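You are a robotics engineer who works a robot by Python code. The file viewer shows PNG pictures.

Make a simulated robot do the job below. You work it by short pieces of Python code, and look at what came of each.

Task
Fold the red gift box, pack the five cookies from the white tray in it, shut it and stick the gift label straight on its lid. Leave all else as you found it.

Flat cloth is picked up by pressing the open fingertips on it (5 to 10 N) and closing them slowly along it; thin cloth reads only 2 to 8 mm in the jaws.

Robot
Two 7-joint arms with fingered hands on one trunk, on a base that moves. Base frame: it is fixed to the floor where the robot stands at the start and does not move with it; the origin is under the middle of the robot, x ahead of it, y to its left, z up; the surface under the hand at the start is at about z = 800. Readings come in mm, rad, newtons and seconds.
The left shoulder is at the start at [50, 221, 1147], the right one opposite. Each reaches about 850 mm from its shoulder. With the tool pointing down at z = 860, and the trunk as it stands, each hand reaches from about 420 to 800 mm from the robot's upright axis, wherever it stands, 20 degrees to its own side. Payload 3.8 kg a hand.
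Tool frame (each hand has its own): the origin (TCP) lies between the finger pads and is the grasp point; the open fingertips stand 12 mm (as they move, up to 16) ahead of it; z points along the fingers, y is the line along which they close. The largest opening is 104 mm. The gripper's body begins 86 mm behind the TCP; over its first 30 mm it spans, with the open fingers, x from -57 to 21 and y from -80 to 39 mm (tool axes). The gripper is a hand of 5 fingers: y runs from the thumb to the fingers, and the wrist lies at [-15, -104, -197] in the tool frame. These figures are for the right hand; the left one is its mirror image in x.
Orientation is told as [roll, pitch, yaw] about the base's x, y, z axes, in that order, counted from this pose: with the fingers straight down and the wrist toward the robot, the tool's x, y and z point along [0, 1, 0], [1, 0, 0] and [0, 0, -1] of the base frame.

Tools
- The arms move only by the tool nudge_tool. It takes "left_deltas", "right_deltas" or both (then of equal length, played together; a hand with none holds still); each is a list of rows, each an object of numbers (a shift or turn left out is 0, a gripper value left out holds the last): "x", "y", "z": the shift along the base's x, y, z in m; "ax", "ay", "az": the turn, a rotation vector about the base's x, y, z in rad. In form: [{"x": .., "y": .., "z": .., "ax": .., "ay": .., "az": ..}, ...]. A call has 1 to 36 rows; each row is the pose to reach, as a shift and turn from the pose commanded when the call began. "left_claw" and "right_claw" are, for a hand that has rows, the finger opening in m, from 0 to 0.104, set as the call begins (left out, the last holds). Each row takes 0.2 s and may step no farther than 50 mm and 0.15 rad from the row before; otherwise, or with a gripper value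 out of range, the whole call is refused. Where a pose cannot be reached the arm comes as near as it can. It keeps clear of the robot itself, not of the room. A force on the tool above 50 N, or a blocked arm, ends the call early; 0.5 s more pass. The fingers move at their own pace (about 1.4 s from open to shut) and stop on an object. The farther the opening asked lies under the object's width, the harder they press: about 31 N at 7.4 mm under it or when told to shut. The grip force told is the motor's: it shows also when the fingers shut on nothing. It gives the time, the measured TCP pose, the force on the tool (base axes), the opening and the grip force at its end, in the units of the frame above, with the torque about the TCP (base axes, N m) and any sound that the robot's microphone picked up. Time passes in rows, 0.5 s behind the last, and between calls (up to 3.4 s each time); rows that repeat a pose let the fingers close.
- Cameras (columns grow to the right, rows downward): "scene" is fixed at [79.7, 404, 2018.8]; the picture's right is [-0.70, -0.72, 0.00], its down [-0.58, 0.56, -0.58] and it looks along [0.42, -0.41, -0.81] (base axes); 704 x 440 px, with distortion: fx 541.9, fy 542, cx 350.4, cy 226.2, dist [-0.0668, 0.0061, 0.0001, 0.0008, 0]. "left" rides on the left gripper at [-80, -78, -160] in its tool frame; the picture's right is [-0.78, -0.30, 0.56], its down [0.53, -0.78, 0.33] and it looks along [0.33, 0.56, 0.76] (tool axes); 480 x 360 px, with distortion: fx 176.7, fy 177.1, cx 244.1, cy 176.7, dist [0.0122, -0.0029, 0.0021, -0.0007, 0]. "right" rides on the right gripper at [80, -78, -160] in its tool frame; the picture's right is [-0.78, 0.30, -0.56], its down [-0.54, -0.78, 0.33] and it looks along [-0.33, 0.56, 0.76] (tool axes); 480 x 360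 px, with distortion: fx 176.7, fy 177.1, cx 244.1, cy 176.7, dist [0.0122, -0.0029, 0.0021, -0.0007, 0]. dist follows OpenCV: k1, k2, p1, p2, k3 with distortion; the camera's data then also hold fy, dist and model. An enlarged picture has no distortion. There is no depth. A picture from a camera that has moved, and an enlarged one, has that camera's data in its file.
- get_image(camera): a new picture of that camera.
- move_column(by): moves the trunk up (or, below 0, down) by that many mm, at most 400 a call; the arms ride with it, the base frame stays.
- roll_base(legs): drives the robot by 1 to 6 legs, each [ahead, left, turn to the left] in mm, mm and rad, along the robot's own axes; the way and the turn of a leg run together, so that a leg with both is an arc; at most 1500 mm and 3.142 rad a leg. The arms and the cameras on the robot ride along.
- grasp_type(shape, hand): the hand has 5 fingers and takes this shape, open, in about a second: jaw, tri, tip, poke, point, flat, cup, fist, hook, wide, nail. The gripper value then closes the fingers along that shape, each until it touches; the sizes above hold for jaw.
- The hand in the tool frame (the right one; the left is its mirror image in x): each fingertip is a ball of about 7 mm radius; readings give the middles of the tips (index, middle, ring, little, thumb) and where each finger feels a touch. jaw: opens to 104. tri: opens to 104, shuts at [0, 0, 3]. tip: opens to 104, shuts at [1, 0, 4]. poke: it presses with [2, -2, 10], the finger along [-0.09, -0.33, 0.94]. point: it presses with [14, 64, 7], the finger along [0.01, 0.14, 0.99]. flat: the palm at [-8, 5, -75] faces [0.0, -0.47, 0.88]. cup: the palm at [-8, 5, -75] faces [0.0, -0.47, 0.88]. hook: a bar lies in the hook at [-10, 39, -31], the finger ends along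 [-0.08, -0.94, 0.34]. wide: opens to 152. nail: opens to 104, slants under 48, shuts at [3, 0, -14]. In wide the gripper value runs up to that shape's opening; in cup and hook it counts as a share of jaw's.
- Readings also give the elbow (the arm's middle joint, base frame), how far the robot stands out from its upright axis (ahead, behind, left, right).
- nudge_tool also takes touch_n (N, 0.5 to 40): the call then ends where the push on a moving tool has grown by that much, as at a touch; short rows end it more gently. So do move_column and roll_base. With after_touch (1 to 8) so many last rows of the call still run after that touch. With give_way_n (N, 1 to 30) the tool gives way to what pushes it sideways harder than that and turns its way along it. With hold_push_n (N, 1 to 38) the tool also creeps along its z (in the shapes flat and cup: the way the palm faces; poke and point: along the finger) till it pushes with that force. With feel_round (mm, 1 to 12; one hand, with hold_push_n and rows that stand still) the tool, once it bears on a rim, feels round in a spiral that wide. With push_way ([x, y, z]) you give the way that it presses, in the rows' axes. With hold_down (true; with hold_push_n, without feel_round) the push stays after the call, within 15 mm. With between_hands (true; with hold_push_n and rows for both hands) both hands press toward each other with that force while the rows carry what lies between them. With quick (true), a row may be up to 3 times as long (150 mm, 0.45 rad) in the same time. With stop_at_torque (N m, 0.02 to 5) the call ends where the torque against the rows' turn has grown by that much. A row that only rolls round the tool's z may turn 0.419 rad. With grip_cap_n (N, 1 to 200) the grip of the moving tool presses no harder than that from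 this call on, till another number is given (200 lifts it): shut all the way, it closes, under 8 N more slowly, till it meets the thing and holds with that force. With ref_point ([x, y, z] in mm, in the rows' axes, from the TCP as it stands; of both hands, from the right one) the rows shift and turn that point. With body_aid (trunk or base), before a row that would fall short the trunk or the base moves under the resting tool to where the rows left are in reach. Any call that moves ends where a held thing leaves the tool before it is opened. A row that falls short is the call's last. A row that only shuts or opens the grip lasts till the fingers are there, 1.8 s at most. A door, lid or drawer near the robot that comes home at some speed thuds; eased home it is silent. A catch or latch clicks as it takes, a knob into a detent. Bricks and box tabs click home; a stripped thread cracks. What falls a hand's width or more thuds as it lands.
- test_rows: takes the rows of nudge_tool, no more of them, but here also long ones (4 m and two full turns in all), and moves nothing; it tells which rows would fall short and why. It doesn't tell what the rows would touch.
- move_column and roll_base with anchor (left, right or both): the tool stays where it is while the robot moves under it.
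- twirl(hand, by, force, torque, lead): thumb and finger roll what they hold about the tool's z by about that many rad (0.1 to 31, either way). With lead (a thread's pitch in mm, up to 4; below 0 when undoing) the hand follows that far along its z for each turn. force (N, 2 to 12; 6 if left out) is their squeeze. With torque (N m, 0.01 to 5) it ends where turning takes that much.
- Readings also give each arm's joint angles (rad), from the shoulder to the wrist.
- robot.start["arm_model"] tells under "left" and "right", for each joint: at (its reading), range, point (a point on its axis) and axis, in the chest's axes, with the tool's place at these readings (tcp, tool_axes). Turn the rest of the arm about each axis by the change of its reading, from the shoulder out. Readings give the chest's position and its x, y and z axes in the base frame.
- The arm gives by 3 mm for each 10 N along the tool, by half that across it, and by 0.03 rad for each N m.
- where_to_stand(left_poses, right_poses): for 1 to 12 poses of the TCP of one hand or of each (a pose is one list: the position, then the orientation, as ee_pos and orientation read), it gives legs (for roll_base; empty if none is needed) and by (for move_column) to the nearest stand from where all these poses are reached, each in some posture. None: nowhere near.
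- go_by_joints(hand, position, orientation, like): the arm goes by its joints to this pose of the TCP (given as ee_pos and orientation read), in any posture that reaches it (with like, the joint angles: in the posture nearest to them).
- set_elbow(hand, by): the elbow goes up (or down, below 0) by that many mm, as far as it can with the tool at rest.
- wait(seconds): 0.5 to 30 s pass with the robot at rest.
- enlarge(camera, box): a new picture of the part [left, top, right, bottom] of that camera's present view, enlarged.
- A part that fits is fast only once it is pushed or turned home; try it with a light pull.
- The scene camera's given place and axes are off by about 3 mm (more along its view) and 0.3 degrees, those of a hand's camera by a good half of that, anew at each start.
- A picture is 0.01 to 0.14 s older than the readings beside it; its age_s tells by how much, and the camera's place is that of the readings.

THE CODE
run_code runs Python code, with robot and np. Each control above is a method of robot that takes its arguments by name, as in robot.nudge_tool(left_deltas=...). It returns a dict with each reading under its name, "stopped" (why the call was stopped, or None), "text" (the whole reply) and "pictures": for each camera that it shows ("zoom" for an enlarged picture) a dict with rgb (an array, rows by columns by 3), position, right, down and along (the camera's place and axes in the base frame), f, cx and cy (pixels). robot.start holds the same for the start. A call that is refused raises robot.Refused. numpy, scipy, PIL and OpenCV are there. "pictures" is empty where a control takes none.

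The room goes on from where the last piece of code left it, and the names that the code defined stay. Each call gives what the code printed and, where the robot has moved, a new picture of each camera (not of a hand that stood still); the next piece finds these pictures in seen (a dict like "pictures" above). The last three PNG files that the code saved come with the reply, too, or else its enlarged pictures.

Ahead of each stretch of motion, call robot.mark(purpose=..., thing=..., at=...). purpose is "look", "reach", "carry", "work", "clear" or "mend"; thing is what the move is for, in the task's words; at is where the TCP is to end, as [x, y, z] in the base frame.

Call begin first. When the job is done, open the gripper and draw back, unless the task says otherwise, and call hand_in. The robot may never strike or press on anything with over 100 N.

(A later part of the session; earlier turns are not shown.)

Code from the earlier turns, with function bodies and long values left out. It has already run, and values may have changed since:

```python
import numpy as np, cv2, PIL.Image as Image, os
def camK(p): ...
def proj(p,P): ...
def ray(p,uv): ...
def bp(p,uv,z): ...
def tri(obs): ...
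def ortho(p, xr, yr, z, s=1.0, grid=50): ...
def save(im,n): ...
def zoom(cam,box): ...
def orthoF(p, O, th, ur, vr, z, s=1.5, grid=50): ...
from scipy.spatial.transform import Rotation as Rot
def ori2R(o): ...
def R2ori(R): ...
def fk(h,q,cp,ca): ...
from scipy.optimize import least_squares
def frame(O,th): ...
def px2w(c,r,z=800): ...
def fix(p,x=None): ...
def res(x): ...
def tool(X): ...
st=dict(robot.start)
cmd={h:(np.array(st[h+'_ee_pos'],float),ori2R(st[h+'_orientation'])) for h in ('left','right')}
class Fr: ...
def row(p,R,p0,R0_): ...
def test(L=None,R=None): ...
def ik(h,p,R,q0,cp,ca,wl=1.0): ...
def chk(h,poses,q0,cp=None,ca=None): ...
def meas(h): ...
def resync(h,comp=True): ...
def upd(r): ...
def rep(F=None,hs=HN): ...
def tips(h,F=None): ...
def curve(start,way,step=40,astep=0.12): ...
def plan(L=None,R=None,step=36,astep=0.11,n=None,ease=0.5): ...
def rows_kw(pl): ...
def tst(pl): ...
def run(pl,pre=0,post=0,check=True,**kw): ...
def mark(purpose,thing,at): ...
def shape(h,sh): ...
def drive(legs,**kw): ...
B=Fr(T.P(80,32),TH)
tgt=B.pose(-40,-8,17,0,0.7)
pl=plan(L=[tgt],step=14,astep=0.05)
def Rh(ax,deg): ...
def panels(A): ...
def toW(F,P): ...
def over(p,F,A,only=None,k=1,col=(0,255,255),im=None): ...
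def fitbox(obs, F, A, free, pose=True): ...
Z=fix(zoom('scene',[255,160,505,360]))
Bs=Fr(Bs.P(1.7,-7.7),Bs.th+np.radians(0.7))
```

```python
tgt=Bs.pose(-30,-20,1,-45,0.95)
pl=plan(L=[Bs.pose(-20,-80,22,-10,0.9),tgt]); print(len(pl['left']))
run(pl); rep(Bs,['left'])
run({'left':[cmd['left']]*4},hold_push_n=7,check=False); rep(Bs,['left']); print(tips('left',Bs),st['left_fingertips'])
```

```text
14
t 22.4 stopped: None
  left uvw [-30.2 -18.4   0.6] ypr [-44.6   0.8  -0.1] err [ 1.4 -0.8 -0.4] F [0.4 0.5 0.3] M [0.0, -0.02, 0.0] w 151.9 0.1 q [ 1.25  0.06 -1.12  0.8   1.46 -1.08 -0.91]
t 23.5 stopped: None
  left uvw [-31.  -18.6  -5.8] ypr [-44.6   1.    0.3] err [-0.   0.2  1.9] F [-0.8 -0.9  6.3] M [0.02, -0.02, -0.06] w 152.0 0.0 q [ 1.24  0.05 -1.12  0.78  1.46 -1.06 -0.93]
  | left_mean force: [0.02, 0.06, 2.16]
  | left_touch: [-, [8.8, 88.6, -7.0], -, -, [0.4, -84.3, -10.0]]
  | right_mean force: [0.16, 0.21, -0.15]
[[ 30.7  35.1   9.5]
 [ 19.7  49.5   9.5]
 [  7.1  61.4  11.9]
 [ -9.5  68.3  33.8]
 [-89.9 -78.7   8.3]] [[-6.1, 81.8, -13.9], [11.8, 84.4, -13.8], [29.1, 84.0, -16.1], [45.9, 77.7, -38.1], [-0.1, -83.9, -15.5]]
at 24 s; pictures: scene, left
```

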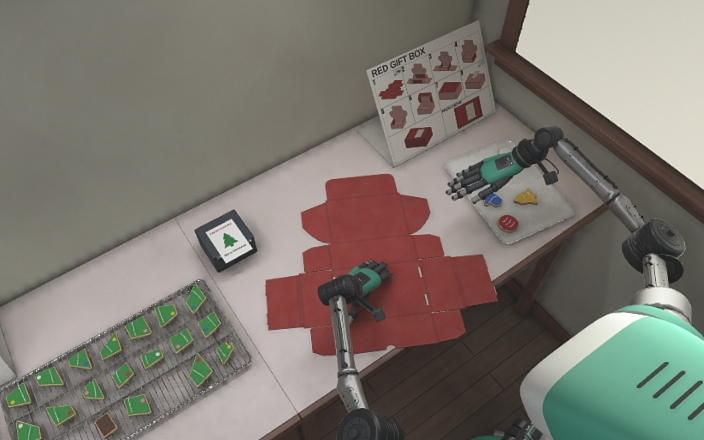

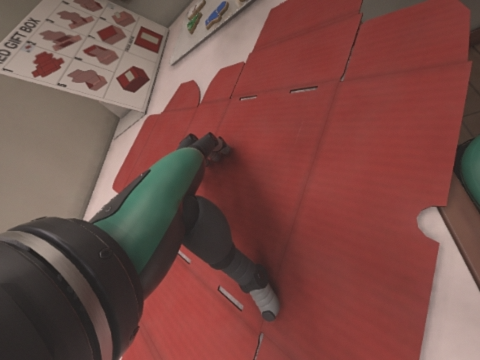

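```python
a=zoom('left',[175,120,255,180]); b=fix(zoom('scene',[340,245,410,315]))
r=robot.test_rows(left_deltas=[{'x':0}]); print(r['text'])
```

```text
every row is in reach
left fingertips at the last pose, as now bent (base frame): [[518.0, -157.0, 806.0], [535.0, -156.0, 806.0], [552.0, -153.0, 808.0], [568.0, -144.0, 830.0], [499.0, 8.0, 806.0]]
at 24 s; pictures: scene, 057_zoom.png, 058_zoom.png
```

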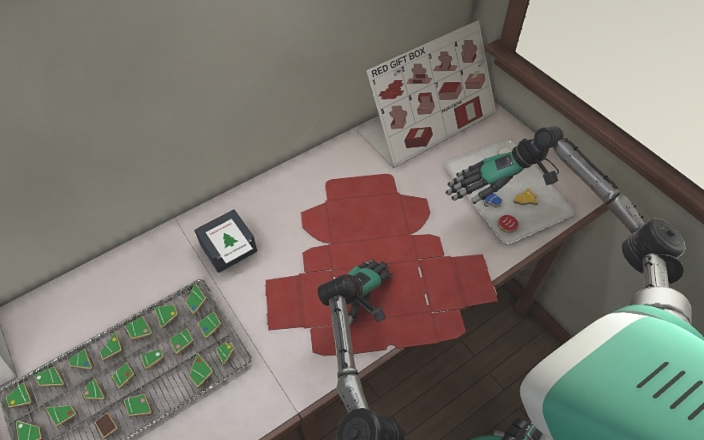

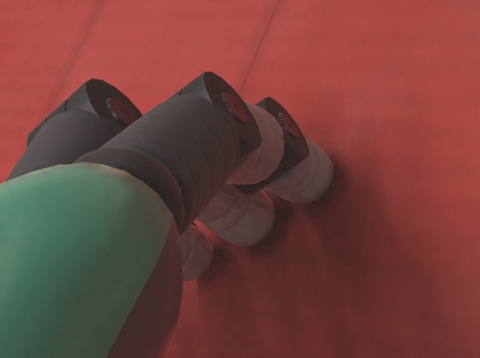

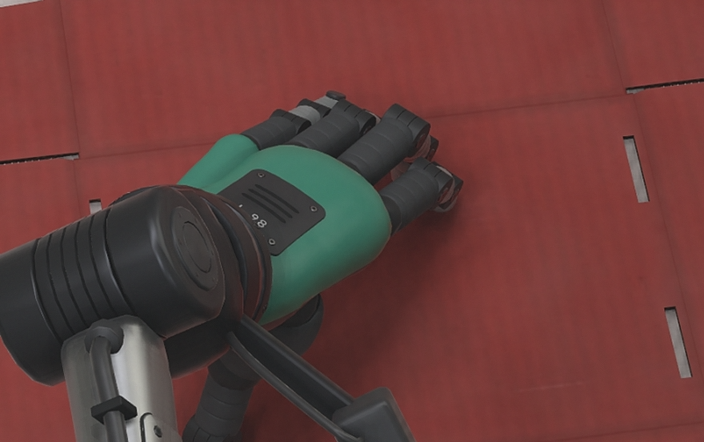

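```python
pL,RL=meas('left')
def toolplane(p,uv,xt,h='left'):
    pp,R=meas(h); C,v=ray(p,[uv]); C=R.T@(C-pp); v=R.T@v[0]; return (C+v*(xt-C[0])/v[0]).round(1)
print(toolplane(a,(235,107),-17),toolplane(a,(290,125),-15),toolplane(a,(305,174),-6), proj(a,pL+RL@np.array(st['left_fingertips'][0])))
r=robot.get_image(camera='left'); print([k for k in r.keys()])
```

```text
[-17.   64.6 -52.4] [-15.   77.6 -30.9] [ -6.   82.5 -14. ] [306.32062013 176.16185851]
['stopped', 'text', 'taken', 'pictures']
at 24 s; pictures: none, as the robot has not moved
```

```python
MID=(-11.3,106.1,-19.4)
TB=np.array([-0.1,-83.9,-15.5])
tR=Bs.pose(145,235,11.5,80,-8,at=MID)
p0,R0_=cmd['left']; thw=p0+R0_@TB
Rn=Bs.R(-45,3.2); tL=(thw-Rn@TB+np.array([0,0,0.8]),Rn)
mark('reach','red gift box',tR[0])
pl=plan(L=[tL],R=[Bs.pose(165,232,55,82,-6,at=MID),tR]); print(len(pl['right']))
run(pl); rep(Bs); print(tips('left',Bs),tips('right',Bs))
```

```text
5
t 25.0 stopped: None
  left uvw [-30.3 -17.3  -3.1] ypr [-45.    2.1   0.2] err [ 1.3 -0.6  0.5] F [-0.6 -0.5  4. ] M [0.38, 0.08, -0.03] w 151.7 0.0 q [ 1.24  0.06 -1.1   0.79  1.48 -1.06 -0.94]
  right uvw [248.2 206.4   6.4] ypr [80.2 -7.8  0.1] err [ 1.5  0.  -0.7] F [0.8 0.4 0.1] M [0.0, 0.05, 0.01] w 0.1 0.1 q [ 1.13  0.78 -0.72  0.75  1.43 -1.25 -1.03]
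  | left_touch: [-, -, -, -, [-0.5, -84.0, -8.9]]
[[ 31.5  35.9  13.8]
 [ 19.6  49.   12.9]
 [  8.1  62.2  16.2]
 [ -8.8  69.   38. ]
 [-89.9 -77.4   8. ]] [[149.  212.   18.4]
 [144.  235.9  11.1]
 [155.2 256.6  16.7]
 [184.  272.5  27.5]
 [179.9 177.9  45. ]]
at 25 s; pictures: scene, right
```

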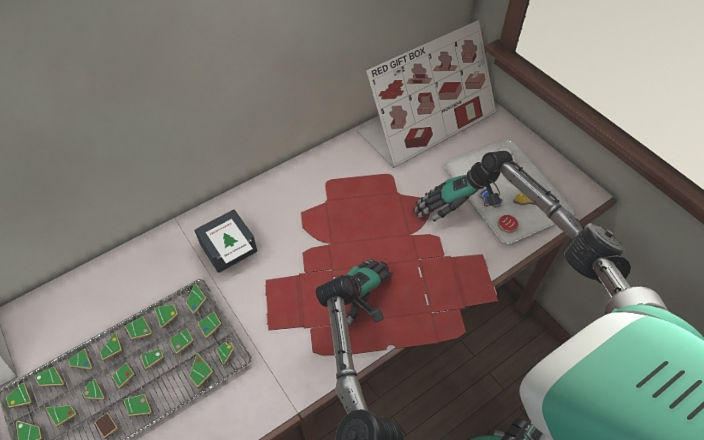

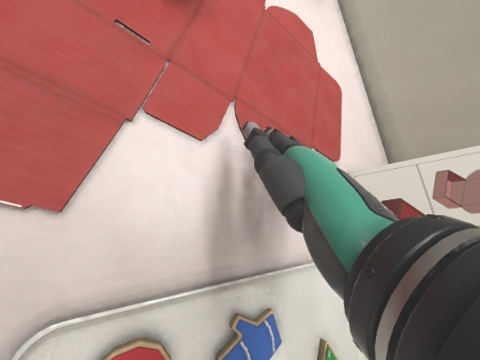

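```python
def carryframe(h,F0,F1,x,at=(0,0,0),dyaw=None):
    p,R=cmd[h]; at=np.array(at,float); loc=F0.inv(p+R@at)
    Fx=Fr(F0.o+(F1.o-F0.o)*x,F0.th+(F1.th-F0.th)*x)
    a=(F1.th-F0.th)*x if dyaw is None else np.radians(dyaw)*x
    Rx=Rot.from_rotvec([0,0,a]).as_matrix()@R
    return (Fx.P(*loc)-Rx@at,Rx)
xs=np.arange(1,13)/12; xs=0.4*xs+0.6*(3*xs**2-2*xs**3)
pl={'left':[carryframe('left',Bs,B,x) for x in xs],'right':[carryframe('right',Bs,B,x,MID,14) for x in xs]}
mark('work','red gift box',pl['left'][-1][0])
run(pl,pre=4,post=1,hold_push_n=4.5,push_way=[0,0,-1]); rep(); print(tips('left'),tips('right'))
Z=fix(zoom('scene',[270,170,520,400])); save(over(Z,B,{},k=1.5),'o2.png')
```

```text
t 28.9 stopped: None
  left uvw [-30.3 -19.5  -2.4] ypr [-45.5   2.9  -0.3] err [0.1 0.1 1. ] F [-0.8  0.6  3.4] M [0.21, 0.17, -0.09] w 152.2 0.1 q [ 0.96  0.5  -1.18  1.78  0.81 -0.99  0.2 ]
  right uvw [239.2 183.9   1.3] ypr [66.3 -6.9 -0.3] err [ 0.1 -0.2  1.8] F [2.2 0.5 6.1] M [0.5, -0.38, -0.17] w 0.1 0.0 q [ 1.15  0.64 -0.74  0.76  1.41 -1.3  -1.13]
  | left_touch: [-, -, -, -, [-0.4, -84.1, -9.0]]
  | right_touch: [-, [-9.6, 107.0, -14.1], -, -, -]
[[ 31.7  33.   15.6]
 [ 19.9  46.2  14.6]
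 [  8.6  59.6  17.7]
 [ -8.6  66.4  39.3]
 [-90.9 -79.1   9.2]] [[144.3 212.8  14.9]
 [145.1 235.7   8.2]
 [161.  254.7  13.6]
 [190.7 264.   25.7]
 [166.5 172.   40.6]]
at 29 s; pictures: scene, right, left, o2.png
```

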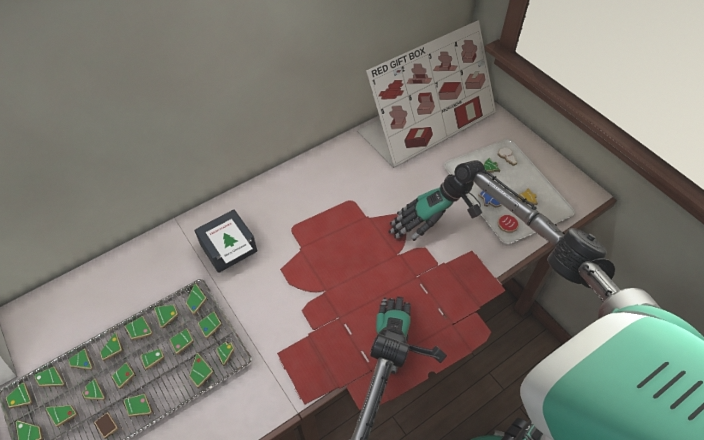

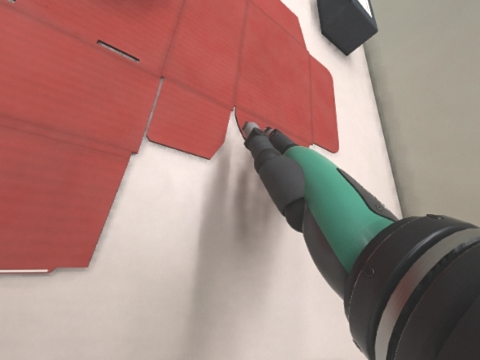

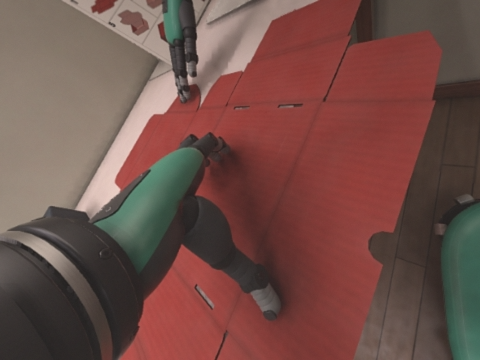

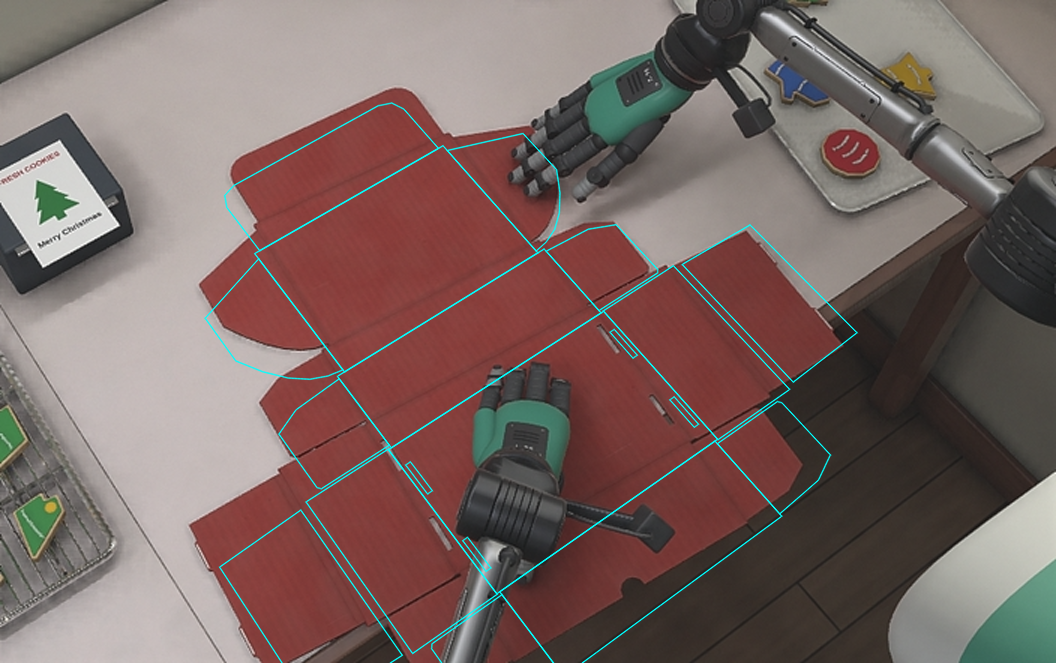

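```python
Z=fix(zoom('scene',[270,190,520,420]))
save(orthoF(Z,B.o,B.th,(-330,320),(-200,430),802,1.6),'o1.png')
save(orthoF(seen['left'],B.o,B.th,(-330,320),(-200,430),802,1.6),'o2.png')
```

```text
at 29 s; pictures: o1.png, o2.png
```

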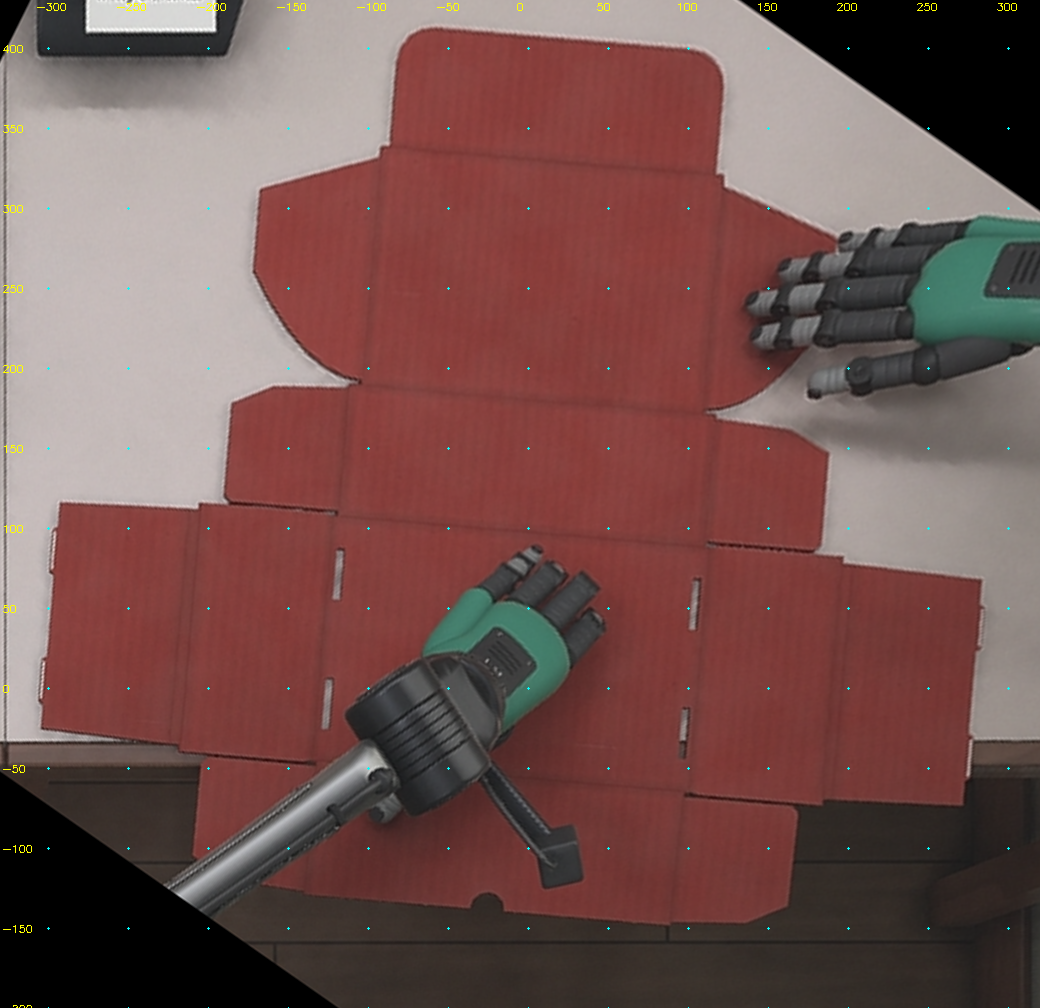

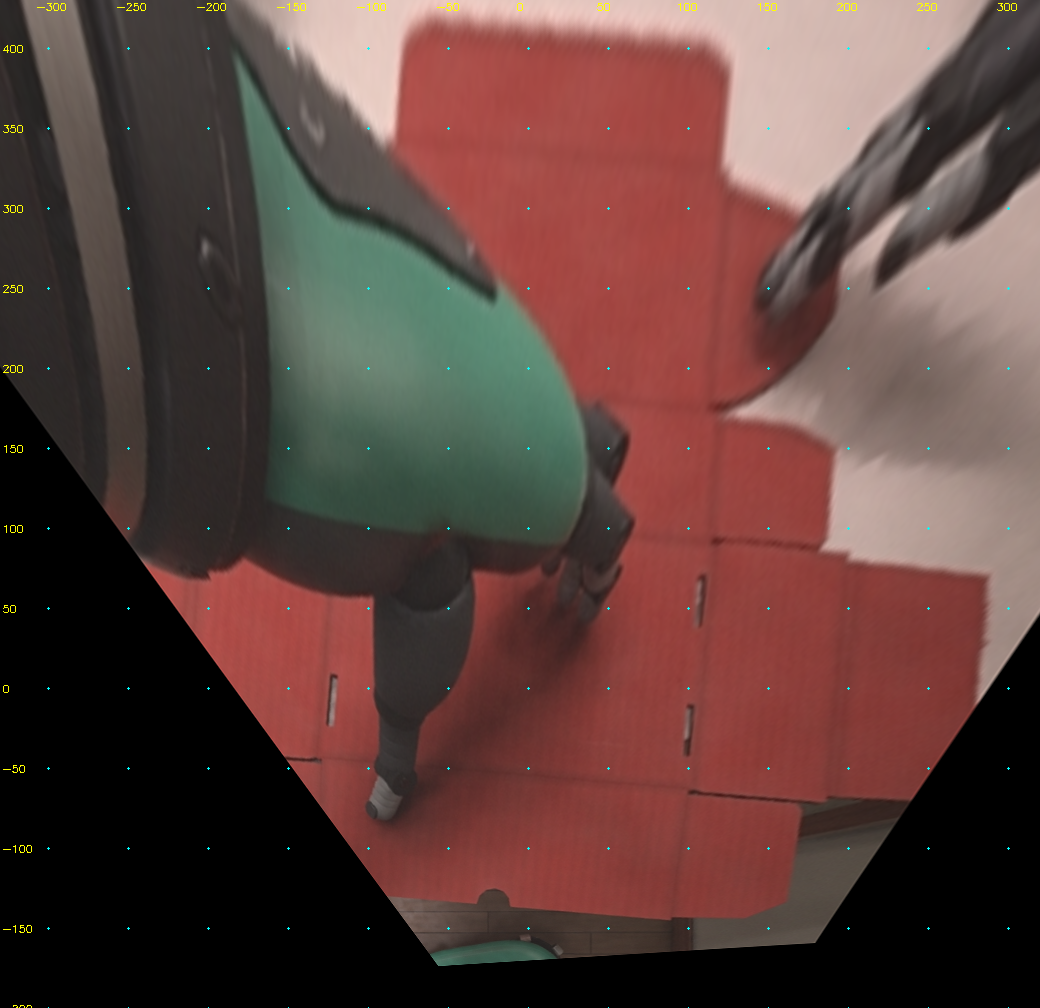

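```python
B1=Fr(B.P(-11.5,21.5),B.th-np.radians(4.8))
TB=np.array([-0.1,-83.9,-15.5])
tL=B1.pose(-88,-70,9.5,-50,2.6,at=TB)
mid=B1.pose(-83,-90,18,-45,2.6,at=TB)
mark('mend','red gift box',tL[0])
run(plan(L=[mid,tL],step=15)); rep(B1,['left']); print(tips('left',B1))
B2=Fr(B.P(-6,-2.5),B.th+np.radians(0.5))
xs=np.arange(1,7)/6; xs=0.4*xs+0.6*(3*xs**2-2*xs**3)
pl={'left':[carryframe('left',B1,B2,x) for x in xs],'right':[carryframe('right',B1,B2,x,MID,4) for x in xs]}
mark('work','red gift box',pl['left'][-1][0])
run(pl,pre=3,post=1,hold_push_n=6,push_way=[0,0,-1]); rep(); print(tips('left'),tips('right'))
Z=fix(zoom('scene',[270,190,520,420]))
save(orthoF(Z,B.o,B.th,(-330,320),(-200,430),802,1.6),'o1.png')
```

```text
t 30.0 stopped: None
  left uvw [-22.6 -14.5  -2. ] ypr [-49.9   2.7   0.4] err [ 0.9 -1.   0.2] F [ 0.4 -0.6  2. ] M [0.17, 0.08, 0.09] w 152.2 0.0 q [ 1.03  0.45 -1.18  1.62  1.04 -0.95 -0.11]
  | left_touch: [-, -, -, -, [-2.0, -83.7, -8.9]]
  | right_touch: [-, [-11.1, 107.3, -17.3], -, -, -]
[[ 43.4  33.   15.7]
 [ 32.6  47.1  14.8]
 [ 22.3  61.3  18.2]
 [  5.9  69.3  40. ]
 [-85.7 -70.4   8.7]]
t 32.4 stopped: None
  left uvw [-29.5 -14.3  -3.3] ypr [-49.4   1.9   0.2] err [0.2 0.2 1.8] F [-1.4  1.   6. ] M [0.41, 0.31, -0.16] w 152.2 0.1 q [ 0.99  0.48 -1.19  1.74  0.88 -0.99  0.09]
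  right uvw [225.8 180.    0.6] ypr [70.2 -6.5 -0.3] err [ 0.3 -0.1  1.8] F [1.3 1.7 6.2] M [0.51, -0.37, -0.24] w 0.1 0.0 q [ 1.16  0.62 -0.74  0.75  1.42 -1.32 -1.18]
  | left_touch: [-, -, -, -, [-0.5, -83.9, -10.5]]
  | right_touch: [-, [-11.2, 107.2, -15.1], -, -, -]
[[ 36.2  33.9  13.3]
 [ 25.3  47.9  12.4]
 [ 14.9  62.   15.8]
 [ -1.3  70.1  37.6]
 [-93.2 -70.2  10.4]] [[129.2 202.6  14.8]
 [128.8 226.6   8.9]
 [143.1 245.5  13.5]
 [172.2 256.7  25.4]
 [154.2 163.3  40.3]]
at 32 s; pictures: scene, right, left, o1.png
```

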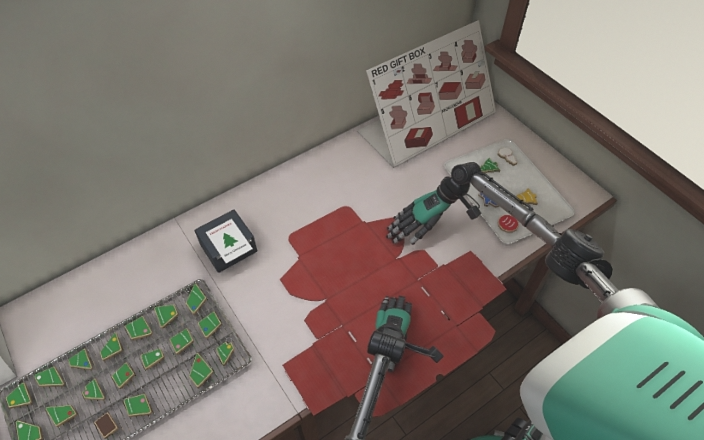

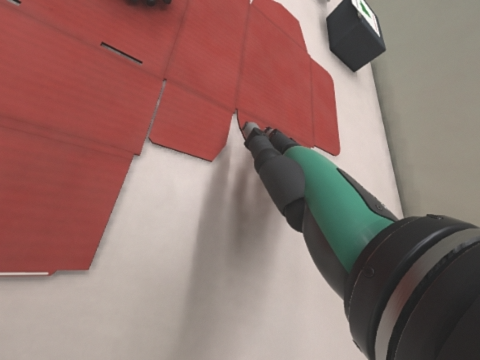

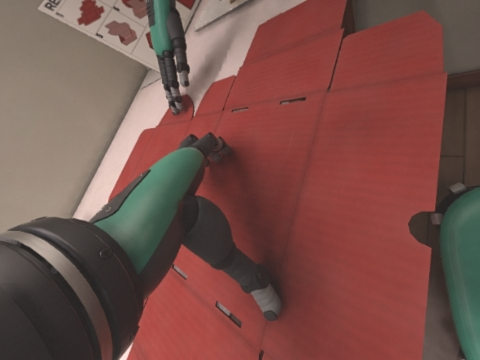

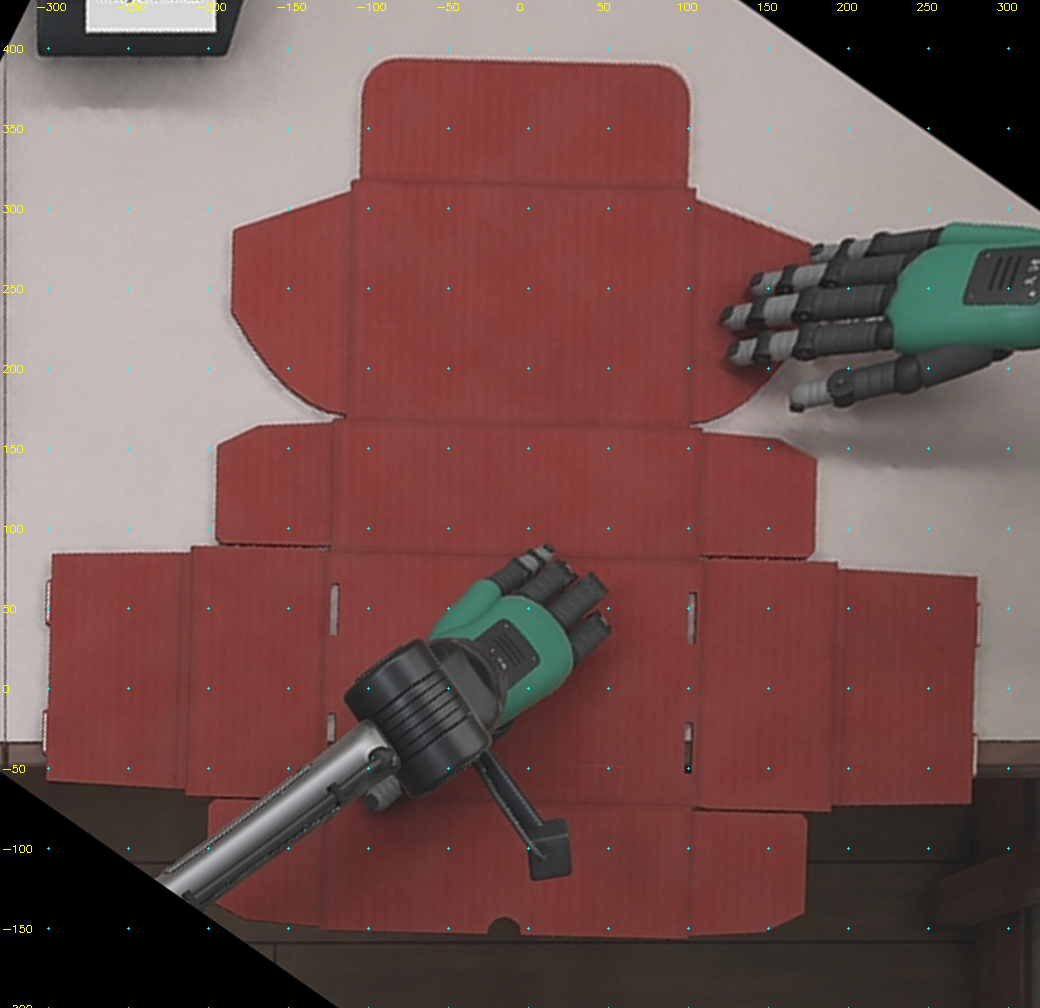

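```python
BT=B   # table-aligned frame; the edge is at v=-47
B=Fr(BT.P(-10.3,5.6),BT.th-np.radians(1.4))
def about(pose,pt,axis,deg):
    Rm=Rot.from_rotvec(np.array(axis,float)*np.radians(deg)).as_matrix(); return (pt+Rm@(pose[0]-pt),Rm@pose[1])
Lflat=cmd['left']; piv=BT.P(0,-47,0)
tR=B.pose(203,182,17,78,11,at=MID)
pr=plan(R=[B.pose(150,222,20,73,-4,at=MID),B.pose(196,194,24,76,5,at=MID),tR],n=8)['right']
pl={'right':pr,'left':[about(Lflat,piv,BT.eu,a) for a in (0,0,0,1,4,8,12,14)]}
mark('work','red gift box',tR[0])
run(pl,post=2); rep(); print(tips('left'),tips('right'))
Z=fix(zoom('scene',[270,170,520,420])); save(over(Z,B,{'tilt':13,'piv':-52},k=1.5),'o2.png')
```

```text
t 34.5 stopped: None
  left uvw [-17.5 -23.    4.7] ypr [-49.1  11.3  11.1] err [-2.9 -0.5  1.8] F [-0.6 -1.7  5.8] M [0.36, 0.22, 0.05] w 151.6 0.0 q [ 0.88  0.56 -1.19  1.91  0.56 -0.87  0.2 ]
  right uvw [299.1 149.  -24.7] ypr [78.8  9.5  0.3] err [-1.1 -0.  -2.4] F [0.4 0.5 0.5] M [-0.03, 0.01, -0.02] w 0.1 0.0 q [ 1.08  0.68 -0.55  0.49  1.66 -1.45 -1.69]
  | left_mean force: [-1.11, 1.42, 4.94]
  | left_touch: [-, -, -, -, [0.1, -83.3, -10.1]]
  | right_mean force: [0.09, 0.07, -0.08]
[[ 46.9  21.4  33. ]
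 [ 37.2  35.1  35.3]
 [ 24.9  47.4  42.2]
 [  8.5  49.5  65.3]
 [-80.5 -81.7   4.4]] [[208.  155.5  16.3]
 [201.2 177.5  11.7]
 [214.8 200.1  14.9]
 [243.7 215.7  19.4]
 [244.2 119.5  31. ]]
at 35 s; pictures: scene, right, left, o2.png
```

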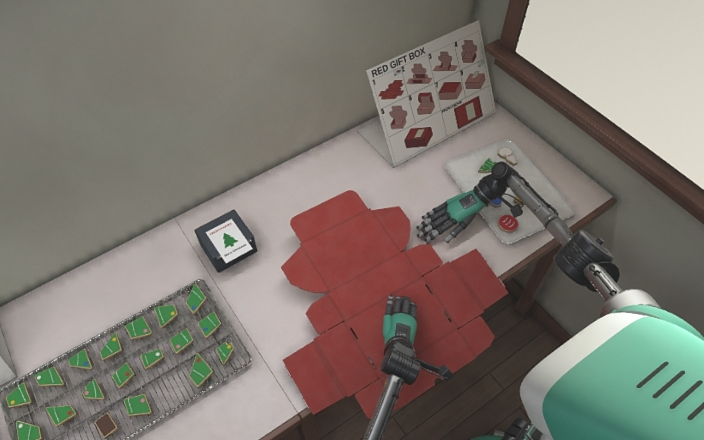

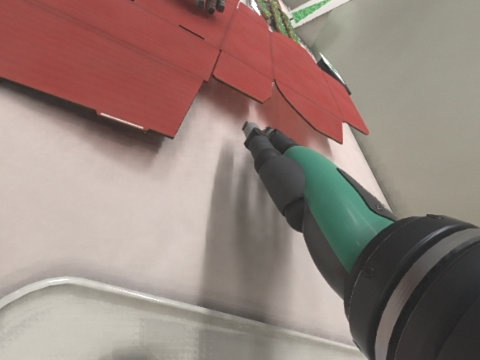

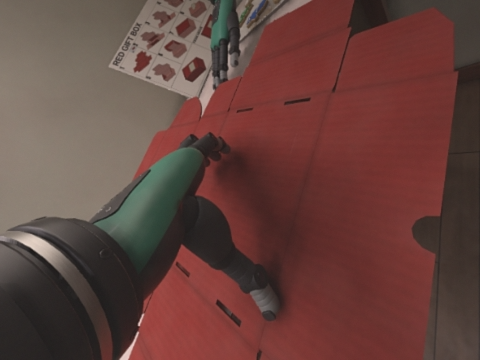

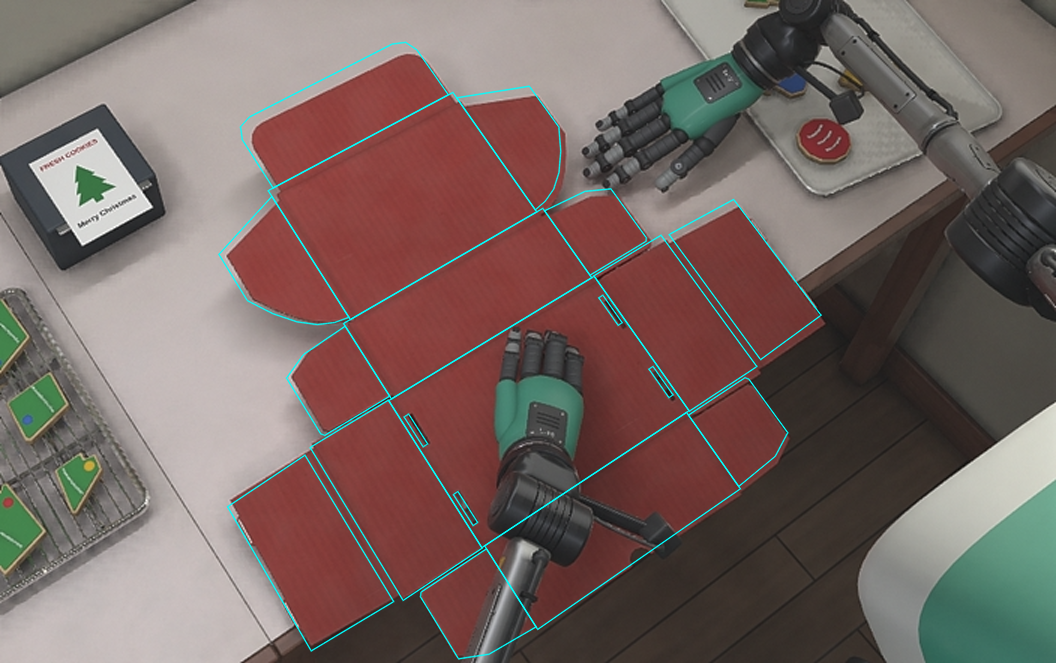

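```python
dF=np.array([0,.883,.469])
def flatmodel():
    S=[]
    for nm,tip,mx,L in (('i',(11.4,96.2,-25.4),9,85),('m',MID,-10,96),('r',(-33.6,97.9,-24),-28,88),('l',(-54.8,72.4,-32.4),-45,70)):
        tip=np.array(tip); mcp=tip-L*dF; mcp[0]=mx
        for f,r in ((0,7),(.22,9),(.5,10.5),(.75,10),(1,13)): S.append((nm+str(f),tip+(mcp-tip)*f,r))
    for nm,c,r in (('t0',(39.8,56.7,-46.7),7.5),('t1',(39,33,-59),10),('t2',(36,5,-74),12),('t3',(30,-20,-90),16)): S.append((nm,np.array(c,float),r))
    return S+body()
def body():
    return [(n,np.array(c,float),r) for n,c,r in (('p1',(2,0,-88),20),('p2',(-18,0,-90),22),('p3',(-38,-8,-90),19),('p4',(-2,-30,-108),24),('p5',(-30,-30,-108),26),('w0',(-15,-52,-128),34),('w1',(-15,-71,-153),42),('w2',(-15,-104,-197),50),('cam',(88,-88,-172),26))]
def spheres(h,pose,S):
    m=np.array([-1,1,1.]) if h=='left' else np.ones(3)
    return [(n,pose[0]+pose[1]@(c*m),r) for n,c,r in S]
def drawS(im,p,SW,k,col=(255,255,0)):
    for n,c,r in SW:
        uv=(proj(p,c)+.5)*k-.5; d=(c-np.array(p['position']))@np.array(p['along'])
        if d>20 and abs(uv).max()<5000: cv2.circle(im,(int(uv[0]),int(uv[1])),int(r*p['f']/d*k),col,1,cv2.LINE_AA)
    return im
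FL=flatmodel()
Z=fix(zoom('scene',[400,150,530,260]))
save(drawS(cv2.resize(Z['rgb'],None,fx=1.5,fy=1.5),Z,spheres('right',meas('right'),FL),1.5),'o1.png')
save(over(seen['right'],B,{'tilt':12.5,'piv':-52,'K':-2},k=2),'o2.png')
def pdist(P,c):
    # signed distance of point c to a flat polygon: (distance, side); side + = the inner (upper) face
    n=np.cross(P[1]-P[0],P[2]-P[1]); n/=np.linalg.norm(n); s=(c-P[0])@n; q=c-s*n
    e=np.roll(P,-1,0)-P; ins=[(np.cross(ee,q-a)@n)>=0 for a,ee in zip(P,e)]
    if all(ins): return abs(s)
    return min(np.linalg.norm(c-(a+ee*np.clip((c-a)@ee/(ee@ee),0,1))) for a,ee in zip(P,e))
def gaps(h,pose,S,F,A,lim=6,skip=()):
    Pn={k:v for k,v in panels(A).items() if not k.startswith('slot') and k not in skip}; out={}
    for n,c,r in spheres(h,pose,S):
        c=F.inv(c)
        for k,P in Pn.items():
            d=pdist(P,c)-r-1
            if d<lim and (k not in out or d<out[k][1]): out[k]=(n,round(float(d),1))
        cT=BT.inv(toW(F,c)); d=np.hypot(max(0,-47-cT[1]),max(0,cT[2],-40-cT[2]))-r
        if d<lim and ('table' not in out or d<out['table'][1]): out['table']=(n,round(float(d),1))
    return out
print(gaps('right',meas('right'),FL,B,{'tilt':12.5,'piv':-52,'K':-2},15))
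```

```text
{'table': ('m0', 4.9)}
at 35 s; pictures: o1.png, o2.png
```

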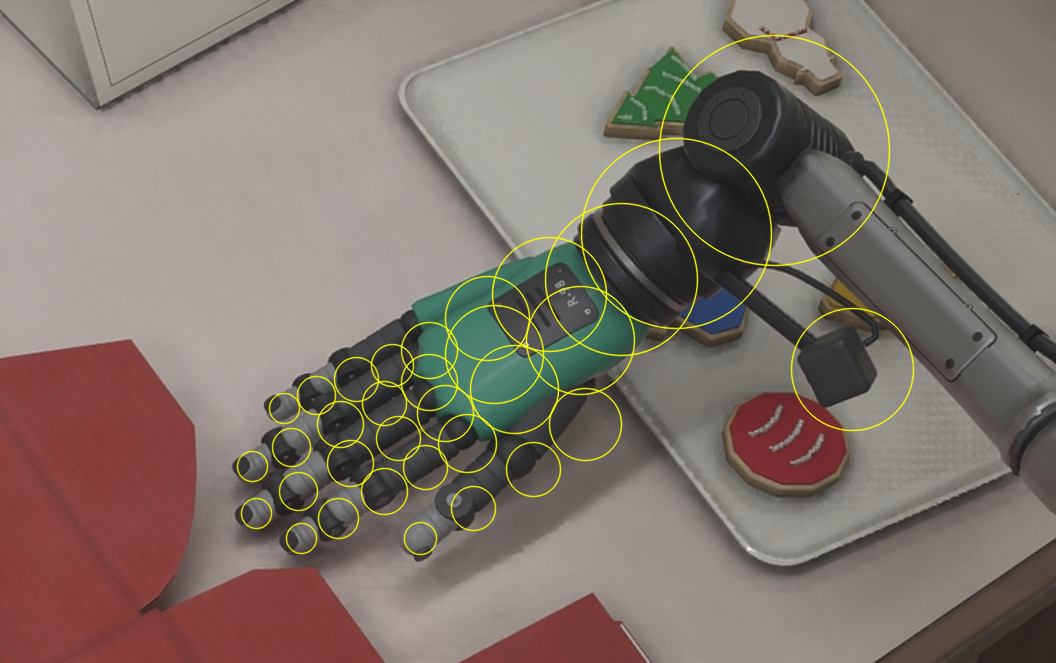

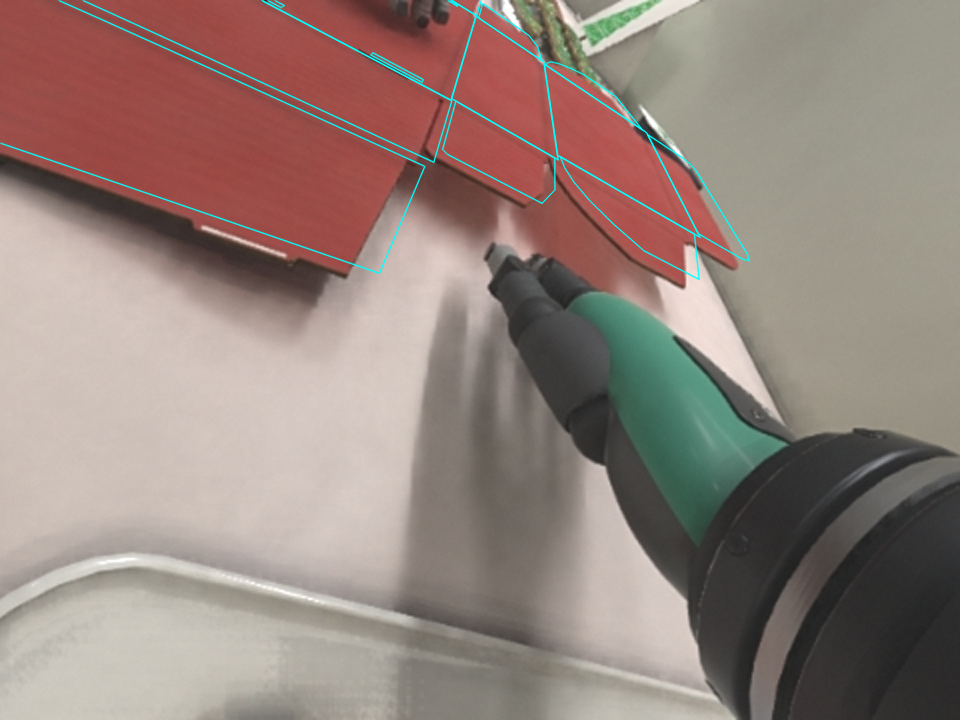

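```python
from scipy.ndimage import map_coordinates,gaussian_filter
def redness(rgb):
    f=rgb.astype(float)+4; return (f[...,0]-0.5*(f[...,1]+f[...,2]))/f[...,0]
def occluded(Pn,C,X,own):
    occ=np.zeros(len(X),bool); D=X-C; Ln=np.linalg.norm(D,axis=1)
    for k,P in Pn.items():
        if k.startswith('slot') or k==own: continue
        n=np.cross(P[1]-P[0],P[2]-P[1]); n/=np.linalg.norm(n); den=D@n; den[np.abs(den)<1e-9]=1e-9
        t=((P[0]-C)@n)/den; q=C+D*t[:,None]; ins=(t>0)&((1-t)*Ln>3)
        for a,b in zip(P,np.roll(P,-1,0)): ins&=(np.cross(b-a,q-a)@n)>-1e-6
        occ|=ins
    return occ
def track(pics,F,A,free,pose=True,rng=(9,5,3),only=None,verbose=True):
    A=dict(A); pre=[]
    for p in pics:
        g=gaussian_filter(p['rgb'].astype(float),(0.7,0.7,0)); pre.append((np.log(g+12),redness(g)))
    x=np.r_[0,0,0,[A.get(k,0.) for k in free]]; x0=x.copy()
    def un(x):
        A2=dict(A); A2.update({k:float(x[3+i]) for i,k in enumerate(free)})
        return (Fr(F.P(x[0],x[1]),F.th+np.radians(x[2])) if pose else F),A2
    for mm in rng:
        F2,A2=un(x); Pn=panels(A2); M=[]
        for p,(lg,rd) in zip(pics,pre):
            C=F2.inv(p['position']); H_,W_=rd.shape
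            for k,P in Pn.items():
                if only and not any(k.startswith(o) for o in only): continue
                if k.startswith('slot'): continue
                for i in range(len(P)):
                    a,b=P[i],P[(i+1)%len(P)]; n=int(np.linalg.norm(b-a)/9)
                    if n<1: continue
                    fr=(np.arange(n)+.5)/n; X=a+(b-a)*fr[:,None]; vis=~occluded(Pn,C,X,k)
                    uv=proj(p,toW(F2,X)); tg=proj(p,toW(F2,X+(b-a)*1e-3))-uv; ln=np.linalg.norm(tg,axis=1,keepdims=True); tg/=ln+1e-12; nr=np.c_[-tg[:,1],tg[:,0]]
                    sc_=p['f']/np.maximum((toW(F2,X)-p['position'])@p['along'],30); keep=[]
                    for j in np.where(vis)[0]:
                        w=max(2.5,mm*sc_[j])
                        if not(w+3<uv[j,0]<W_-w-3 and w+3<uv[j,1]<H_-w-3): continue
                        sx=np.arange(-w,w+.01,.25); q=uv[j]+nr[j]*sx[:,None]
                        r=map_coordinates(rd,[q[:,1],q[:,0]],order=1)
                        gr=np.abs(np.gradient(r,.25)); m=np.argmax(gr)
                        lo=r[max(0,m-8)]; hi=r[min(len(r)-1,m+8)]
                        if max(lo,hi)>0.38 and abs(lo-hi)>0.15 and 0<m<len(sx)-1: keep.append((fr[j],q[m],nr[j],sc_[j]))
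                    if keep: M.append((p,k,i,np.array([q[0] for q in keep]),np.array([q[1] for q in keep]),np.array([q[2] for q in keep]),np.array([q[3] for q in keep])))
        def f(x):
            F2,A2=un(x); Pn=panels(A2); r=[]
            for p,k,i,fr,q,nr,sc_ in M:
                P=Pn[k]; X=P[i]+(P[(i+1)%len(P)]-P[i])*fr[:,None]
                r.append(((proj(p,toW(F2,X))-q)*nr).sum(1)/sc_)
            return np.r_[np.concatenate(r),(x-x0)*0.03]
        so=least_squares(f,x,loss='cauchy',f_scale=max(1,mm/4),max_nfev=15); x=so.x
    r=f(x)[:-len(x)]
    if verbose: print('shift',x[:3].round(1),{k:round(float(x[3+i]),1) for i,k in enumerate(free)},'n',len(r),'med',np.median(np.abs(r)).round(2))
    return un(x)
FL=[(n,c+(np.array([-3,0,0]) if n=='t2' else np.array([-6,0,0]) if n=='t3' else 0),r) for n,c,r in FL]
def body():
    return [(n,np.array(c,float),r) for n,c,r in (('p1',(2,0,-88),19),('p2',(-18,0,-90),22),('p3',(-38,-8,-90),19),('p4',(-4,-30,-108),23),('p5',(-30,-30,-108),25),('w0',(-15,-52,-128),31),('w1',(-15,-71,-153),35),('w2',(-15,-104,-197),45),('cam',(84,-84,-170),21))]
FL=FL[:24]+body()
Z=fix(zoom('scene',[270,170,520,420]))
Bt,A=track([Z,seen['right'],seen['left']],B,{'tilt':12.5,'piv':-50,'K':-2},['tilt','K','lid','Sl','Sr'],rng=(12,8,4,3))
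save(over(Z,Bt,A,k=1.5),'o1.png'); save(over(seen['right'],Bt,A,k=2),'o2.png'); save(over(seen['left'],Bt,A,k=2),'o3.png')
```

```text
shift [ 1.9 -4.  -1.2] {'tilt': 13.3, 'K': -4.8, 'lid': 0.7, 'Sl': 2.9, 'Sr': -1.6} n 409 med 0.81
at 35 s; pictures: o1.png, o2.png, o3.png
```

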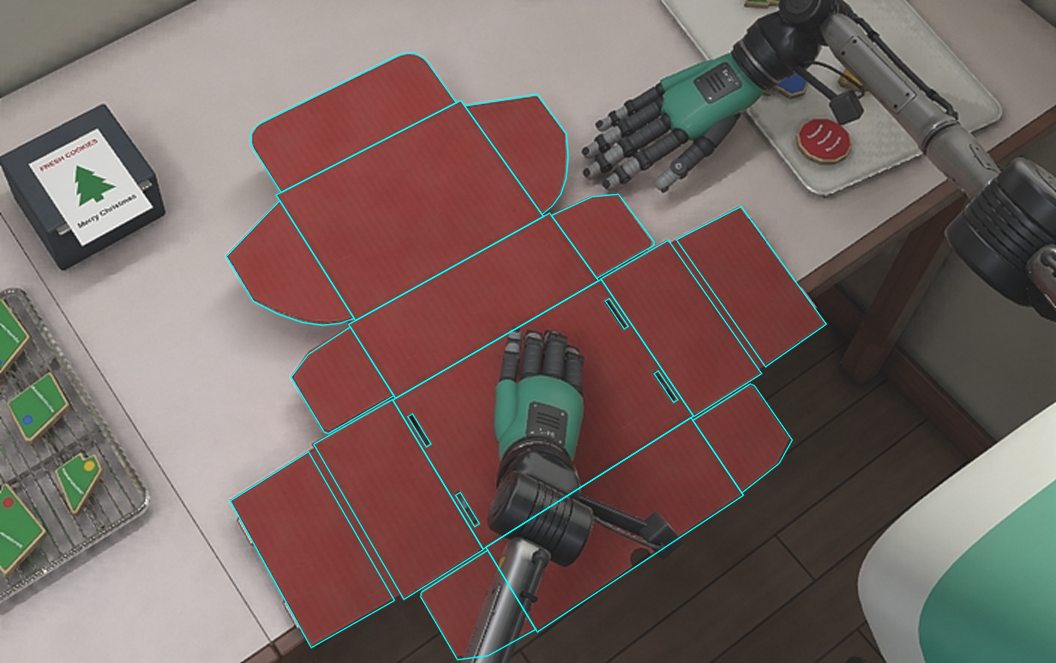

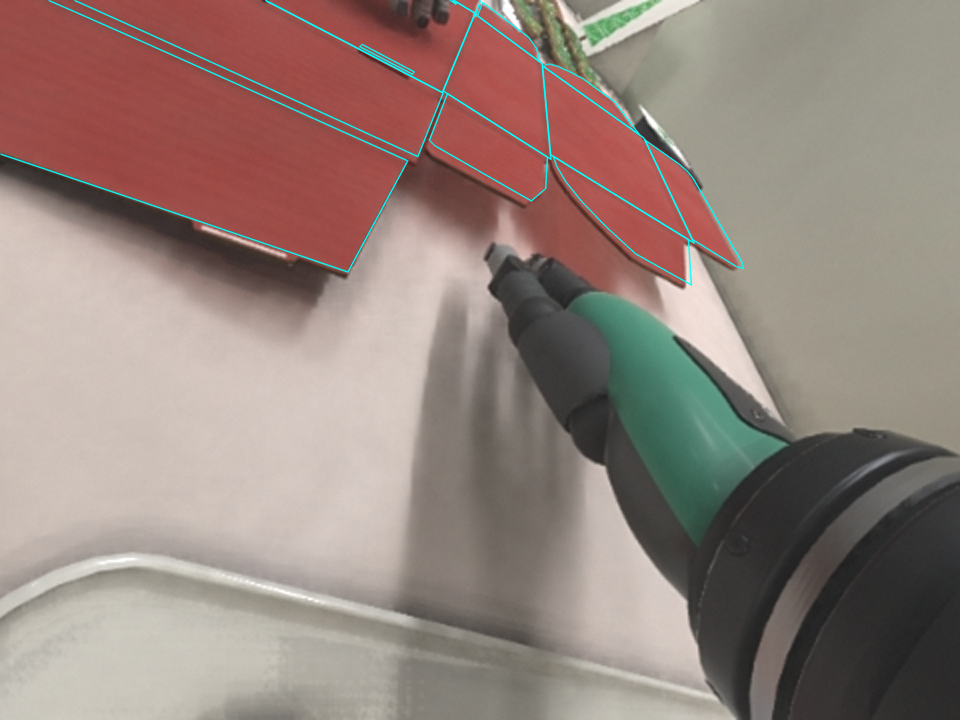

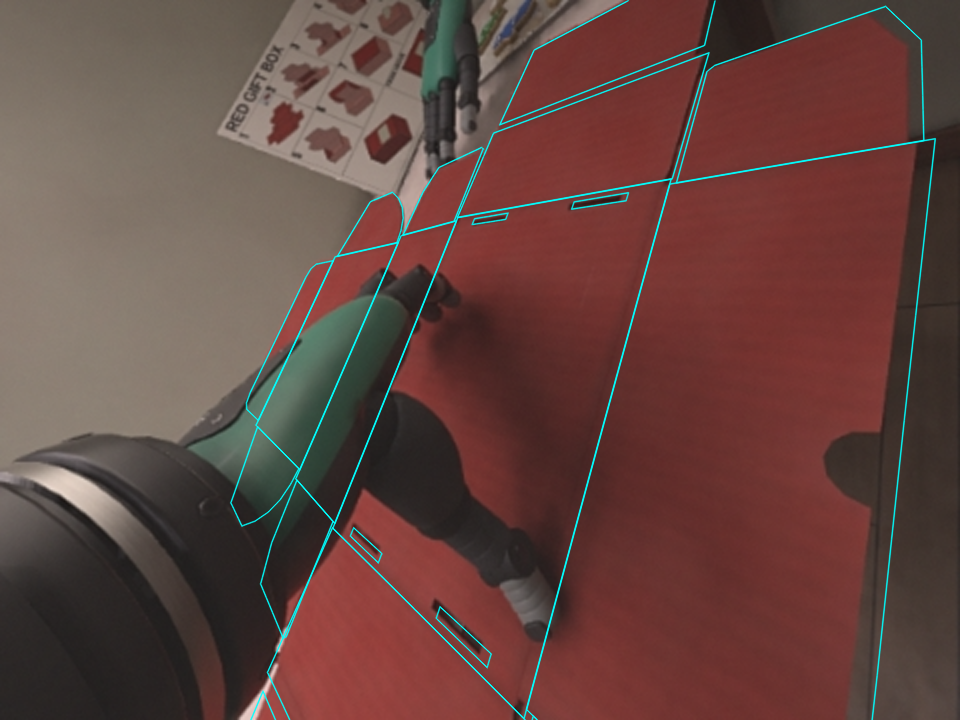

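```python
B=Bt; At=dict(A)
def contact_pose(h,S,names,F,hinge_pt,n_out,e_r,r,u,R,at,clear=1.0,umax=None):
    # place the point 'at' at radius r and lateral position u; shift along the outward normal till the named spheres touch the panel
    p=toW(F,hinge_pt+e_r*r+u)-R@np.array(at,float); d=[]
    for n,c,rad in spheres(h,(p,R),S):
        c=F.inv(c)
        if names(n,c): d.append(((c-hinge_pt)@n_out-rad-clear,n))
    dm=min(d); return (p-F.V(*n_out)*dm[0],R),dm[1]
def backpose(th_,r=130,u=62,yaw=90,pitch=14,roll=0):
    t=np.radians(th_); er=np.array([0,np.cos(t),np.sin(t)]); no=np.array([0,np.sin(t),-np.cos(t)])
    return contact_pose('right',FL,lambda n,c:c[0]<125,B,np.array([0,77,1.]),no,er,r,np.array([u,0,0.]),B.R(yaw,pitch,roll),MID)
ins=[B.pose(140,194,16,80,14,at=MID),B.pose(70,203,17,80,16,at=MID)]
for p in ins: print(gaps('right',p,FL,B,At))
q0=np.array(st['right_joint angles']); q0=chk('right',ins,q0)
for th_,yaw,r in ((22,80,128),(35,80,130),(50,84,130),(65,88,128),(80,92,125),(95,95,122),(110,97,120),(120,97,120)):
    p,n=backpose(th_,r=r,yaw=yaw); print(th_,n,B.inv(p[0]+p[1]@MID).round(),gaps('right',p,FL,B,{'K':th_},3)); q0=chk('right',[p],q0)
```

```text
{'eKr': ('t0', 1.3)}
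{'wr': ('m1', -1.6), 'eKr': ('t2', -12.6), 'K': ('t0', 3.5)}
   r [ 1.02  0.61 -0.48  0.58  1.66 -1.39 -1.63] err 0.0 elbow [ 172. -377. 1010.] wrist [ 475. -484.  938.]
   r [ 1.01  0.51 -0.47  0.62  1.62 -1.31 -1.55] err 0.0 elbow [ 183. -350.  999.] wrist [ 497. -421.  930.]
22 t0 [ 62. 212.   8.] {'wr': ('p2', -13.6), 'table': ('m0', 0.8), 'K': ('t0', 0.9), 'lid': ('t0', 2.6), 'eKr': ('t1', -8.7)}
   r [ 1.09  0.44 -0.47  0.48  1.56 -1.31 -1.59] err 0.0 elbow [ 200. -333. 1012.] wrist [ 509. -411.  929.]
35 t0 [ 62. 215.  31.] {'wr': ('p1', -10.8), 'K': ('t0', 2.2), 'lid': ('t0', 0.8), 'eKr': ('t1', -0.8)}
   r [ 1.08  0.48 -0.51  0.58  1.59 -1.32 -1.52] err 0.0 elbow [ 195. -344. 1013.] wrist [ 512. -412.  952.]
50 t0 [ 62. 207.  61.] {'lid': ('t0', 1.1), 'wr': ('t1', -7.3)}
   r [ 1.15  0.51 -0.58  0.58  1.64 -1.39 -1.53] err 0.0 elbow [ 202. -348. 1029.] wrist [ 521. -416.  983.]
65 t0 [ 62. 188.  91.] {'lid': ('t0', 2.7), 'wr': ('t2', -5.6)}
   r [ 1.16  0.59 -0.67  0.71  1.74 -1.44 -1.48] err 0.0 elbow [ 194. -367. 1035.] wrist [ 518. -416. 1012.]
80 t0 [ 62. 157. 114.] {'wr': ('t1', -1.7)}
   r [ 1.14  0.69 -0.74  0.9   1.84 -1.46 -1.42] err 0.0 elbow [ 177. -392. 1037.] wrist [ 505. -413. 1035.]
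95 t0 [ 62. 119. 127.] {'wr': ('t0', -0.1)}
   r [ 1.08  0.81 -0.76  1.12  1.92 -1.44 -1.36] err 0.0 elbow [ 152. -418. 1036.] wrist [ 481. -407. 1049.]
110 t0 [ 62.  78. 129.] {'wr': ('t0', -0.3)}
   r [ 0.97  0.91 -0.72  1.33  1.96 -1.41 -1.31] err 0.0 elbow [ 123. -440. 1033.] wrist [ 449. -400. 1051.]
120 t0 [ 62.  51. 125.] {'wr': ('t0', -0.5)}
   r [ 0.85  0.98 -0.65  1.47  1.96 -1.37 -1.27] err 0.0 elbow [  99. -453. 1027.] wrist [ 423. -394. 1046.]
at 35 s; pictures: none, as the robot has not moved
```

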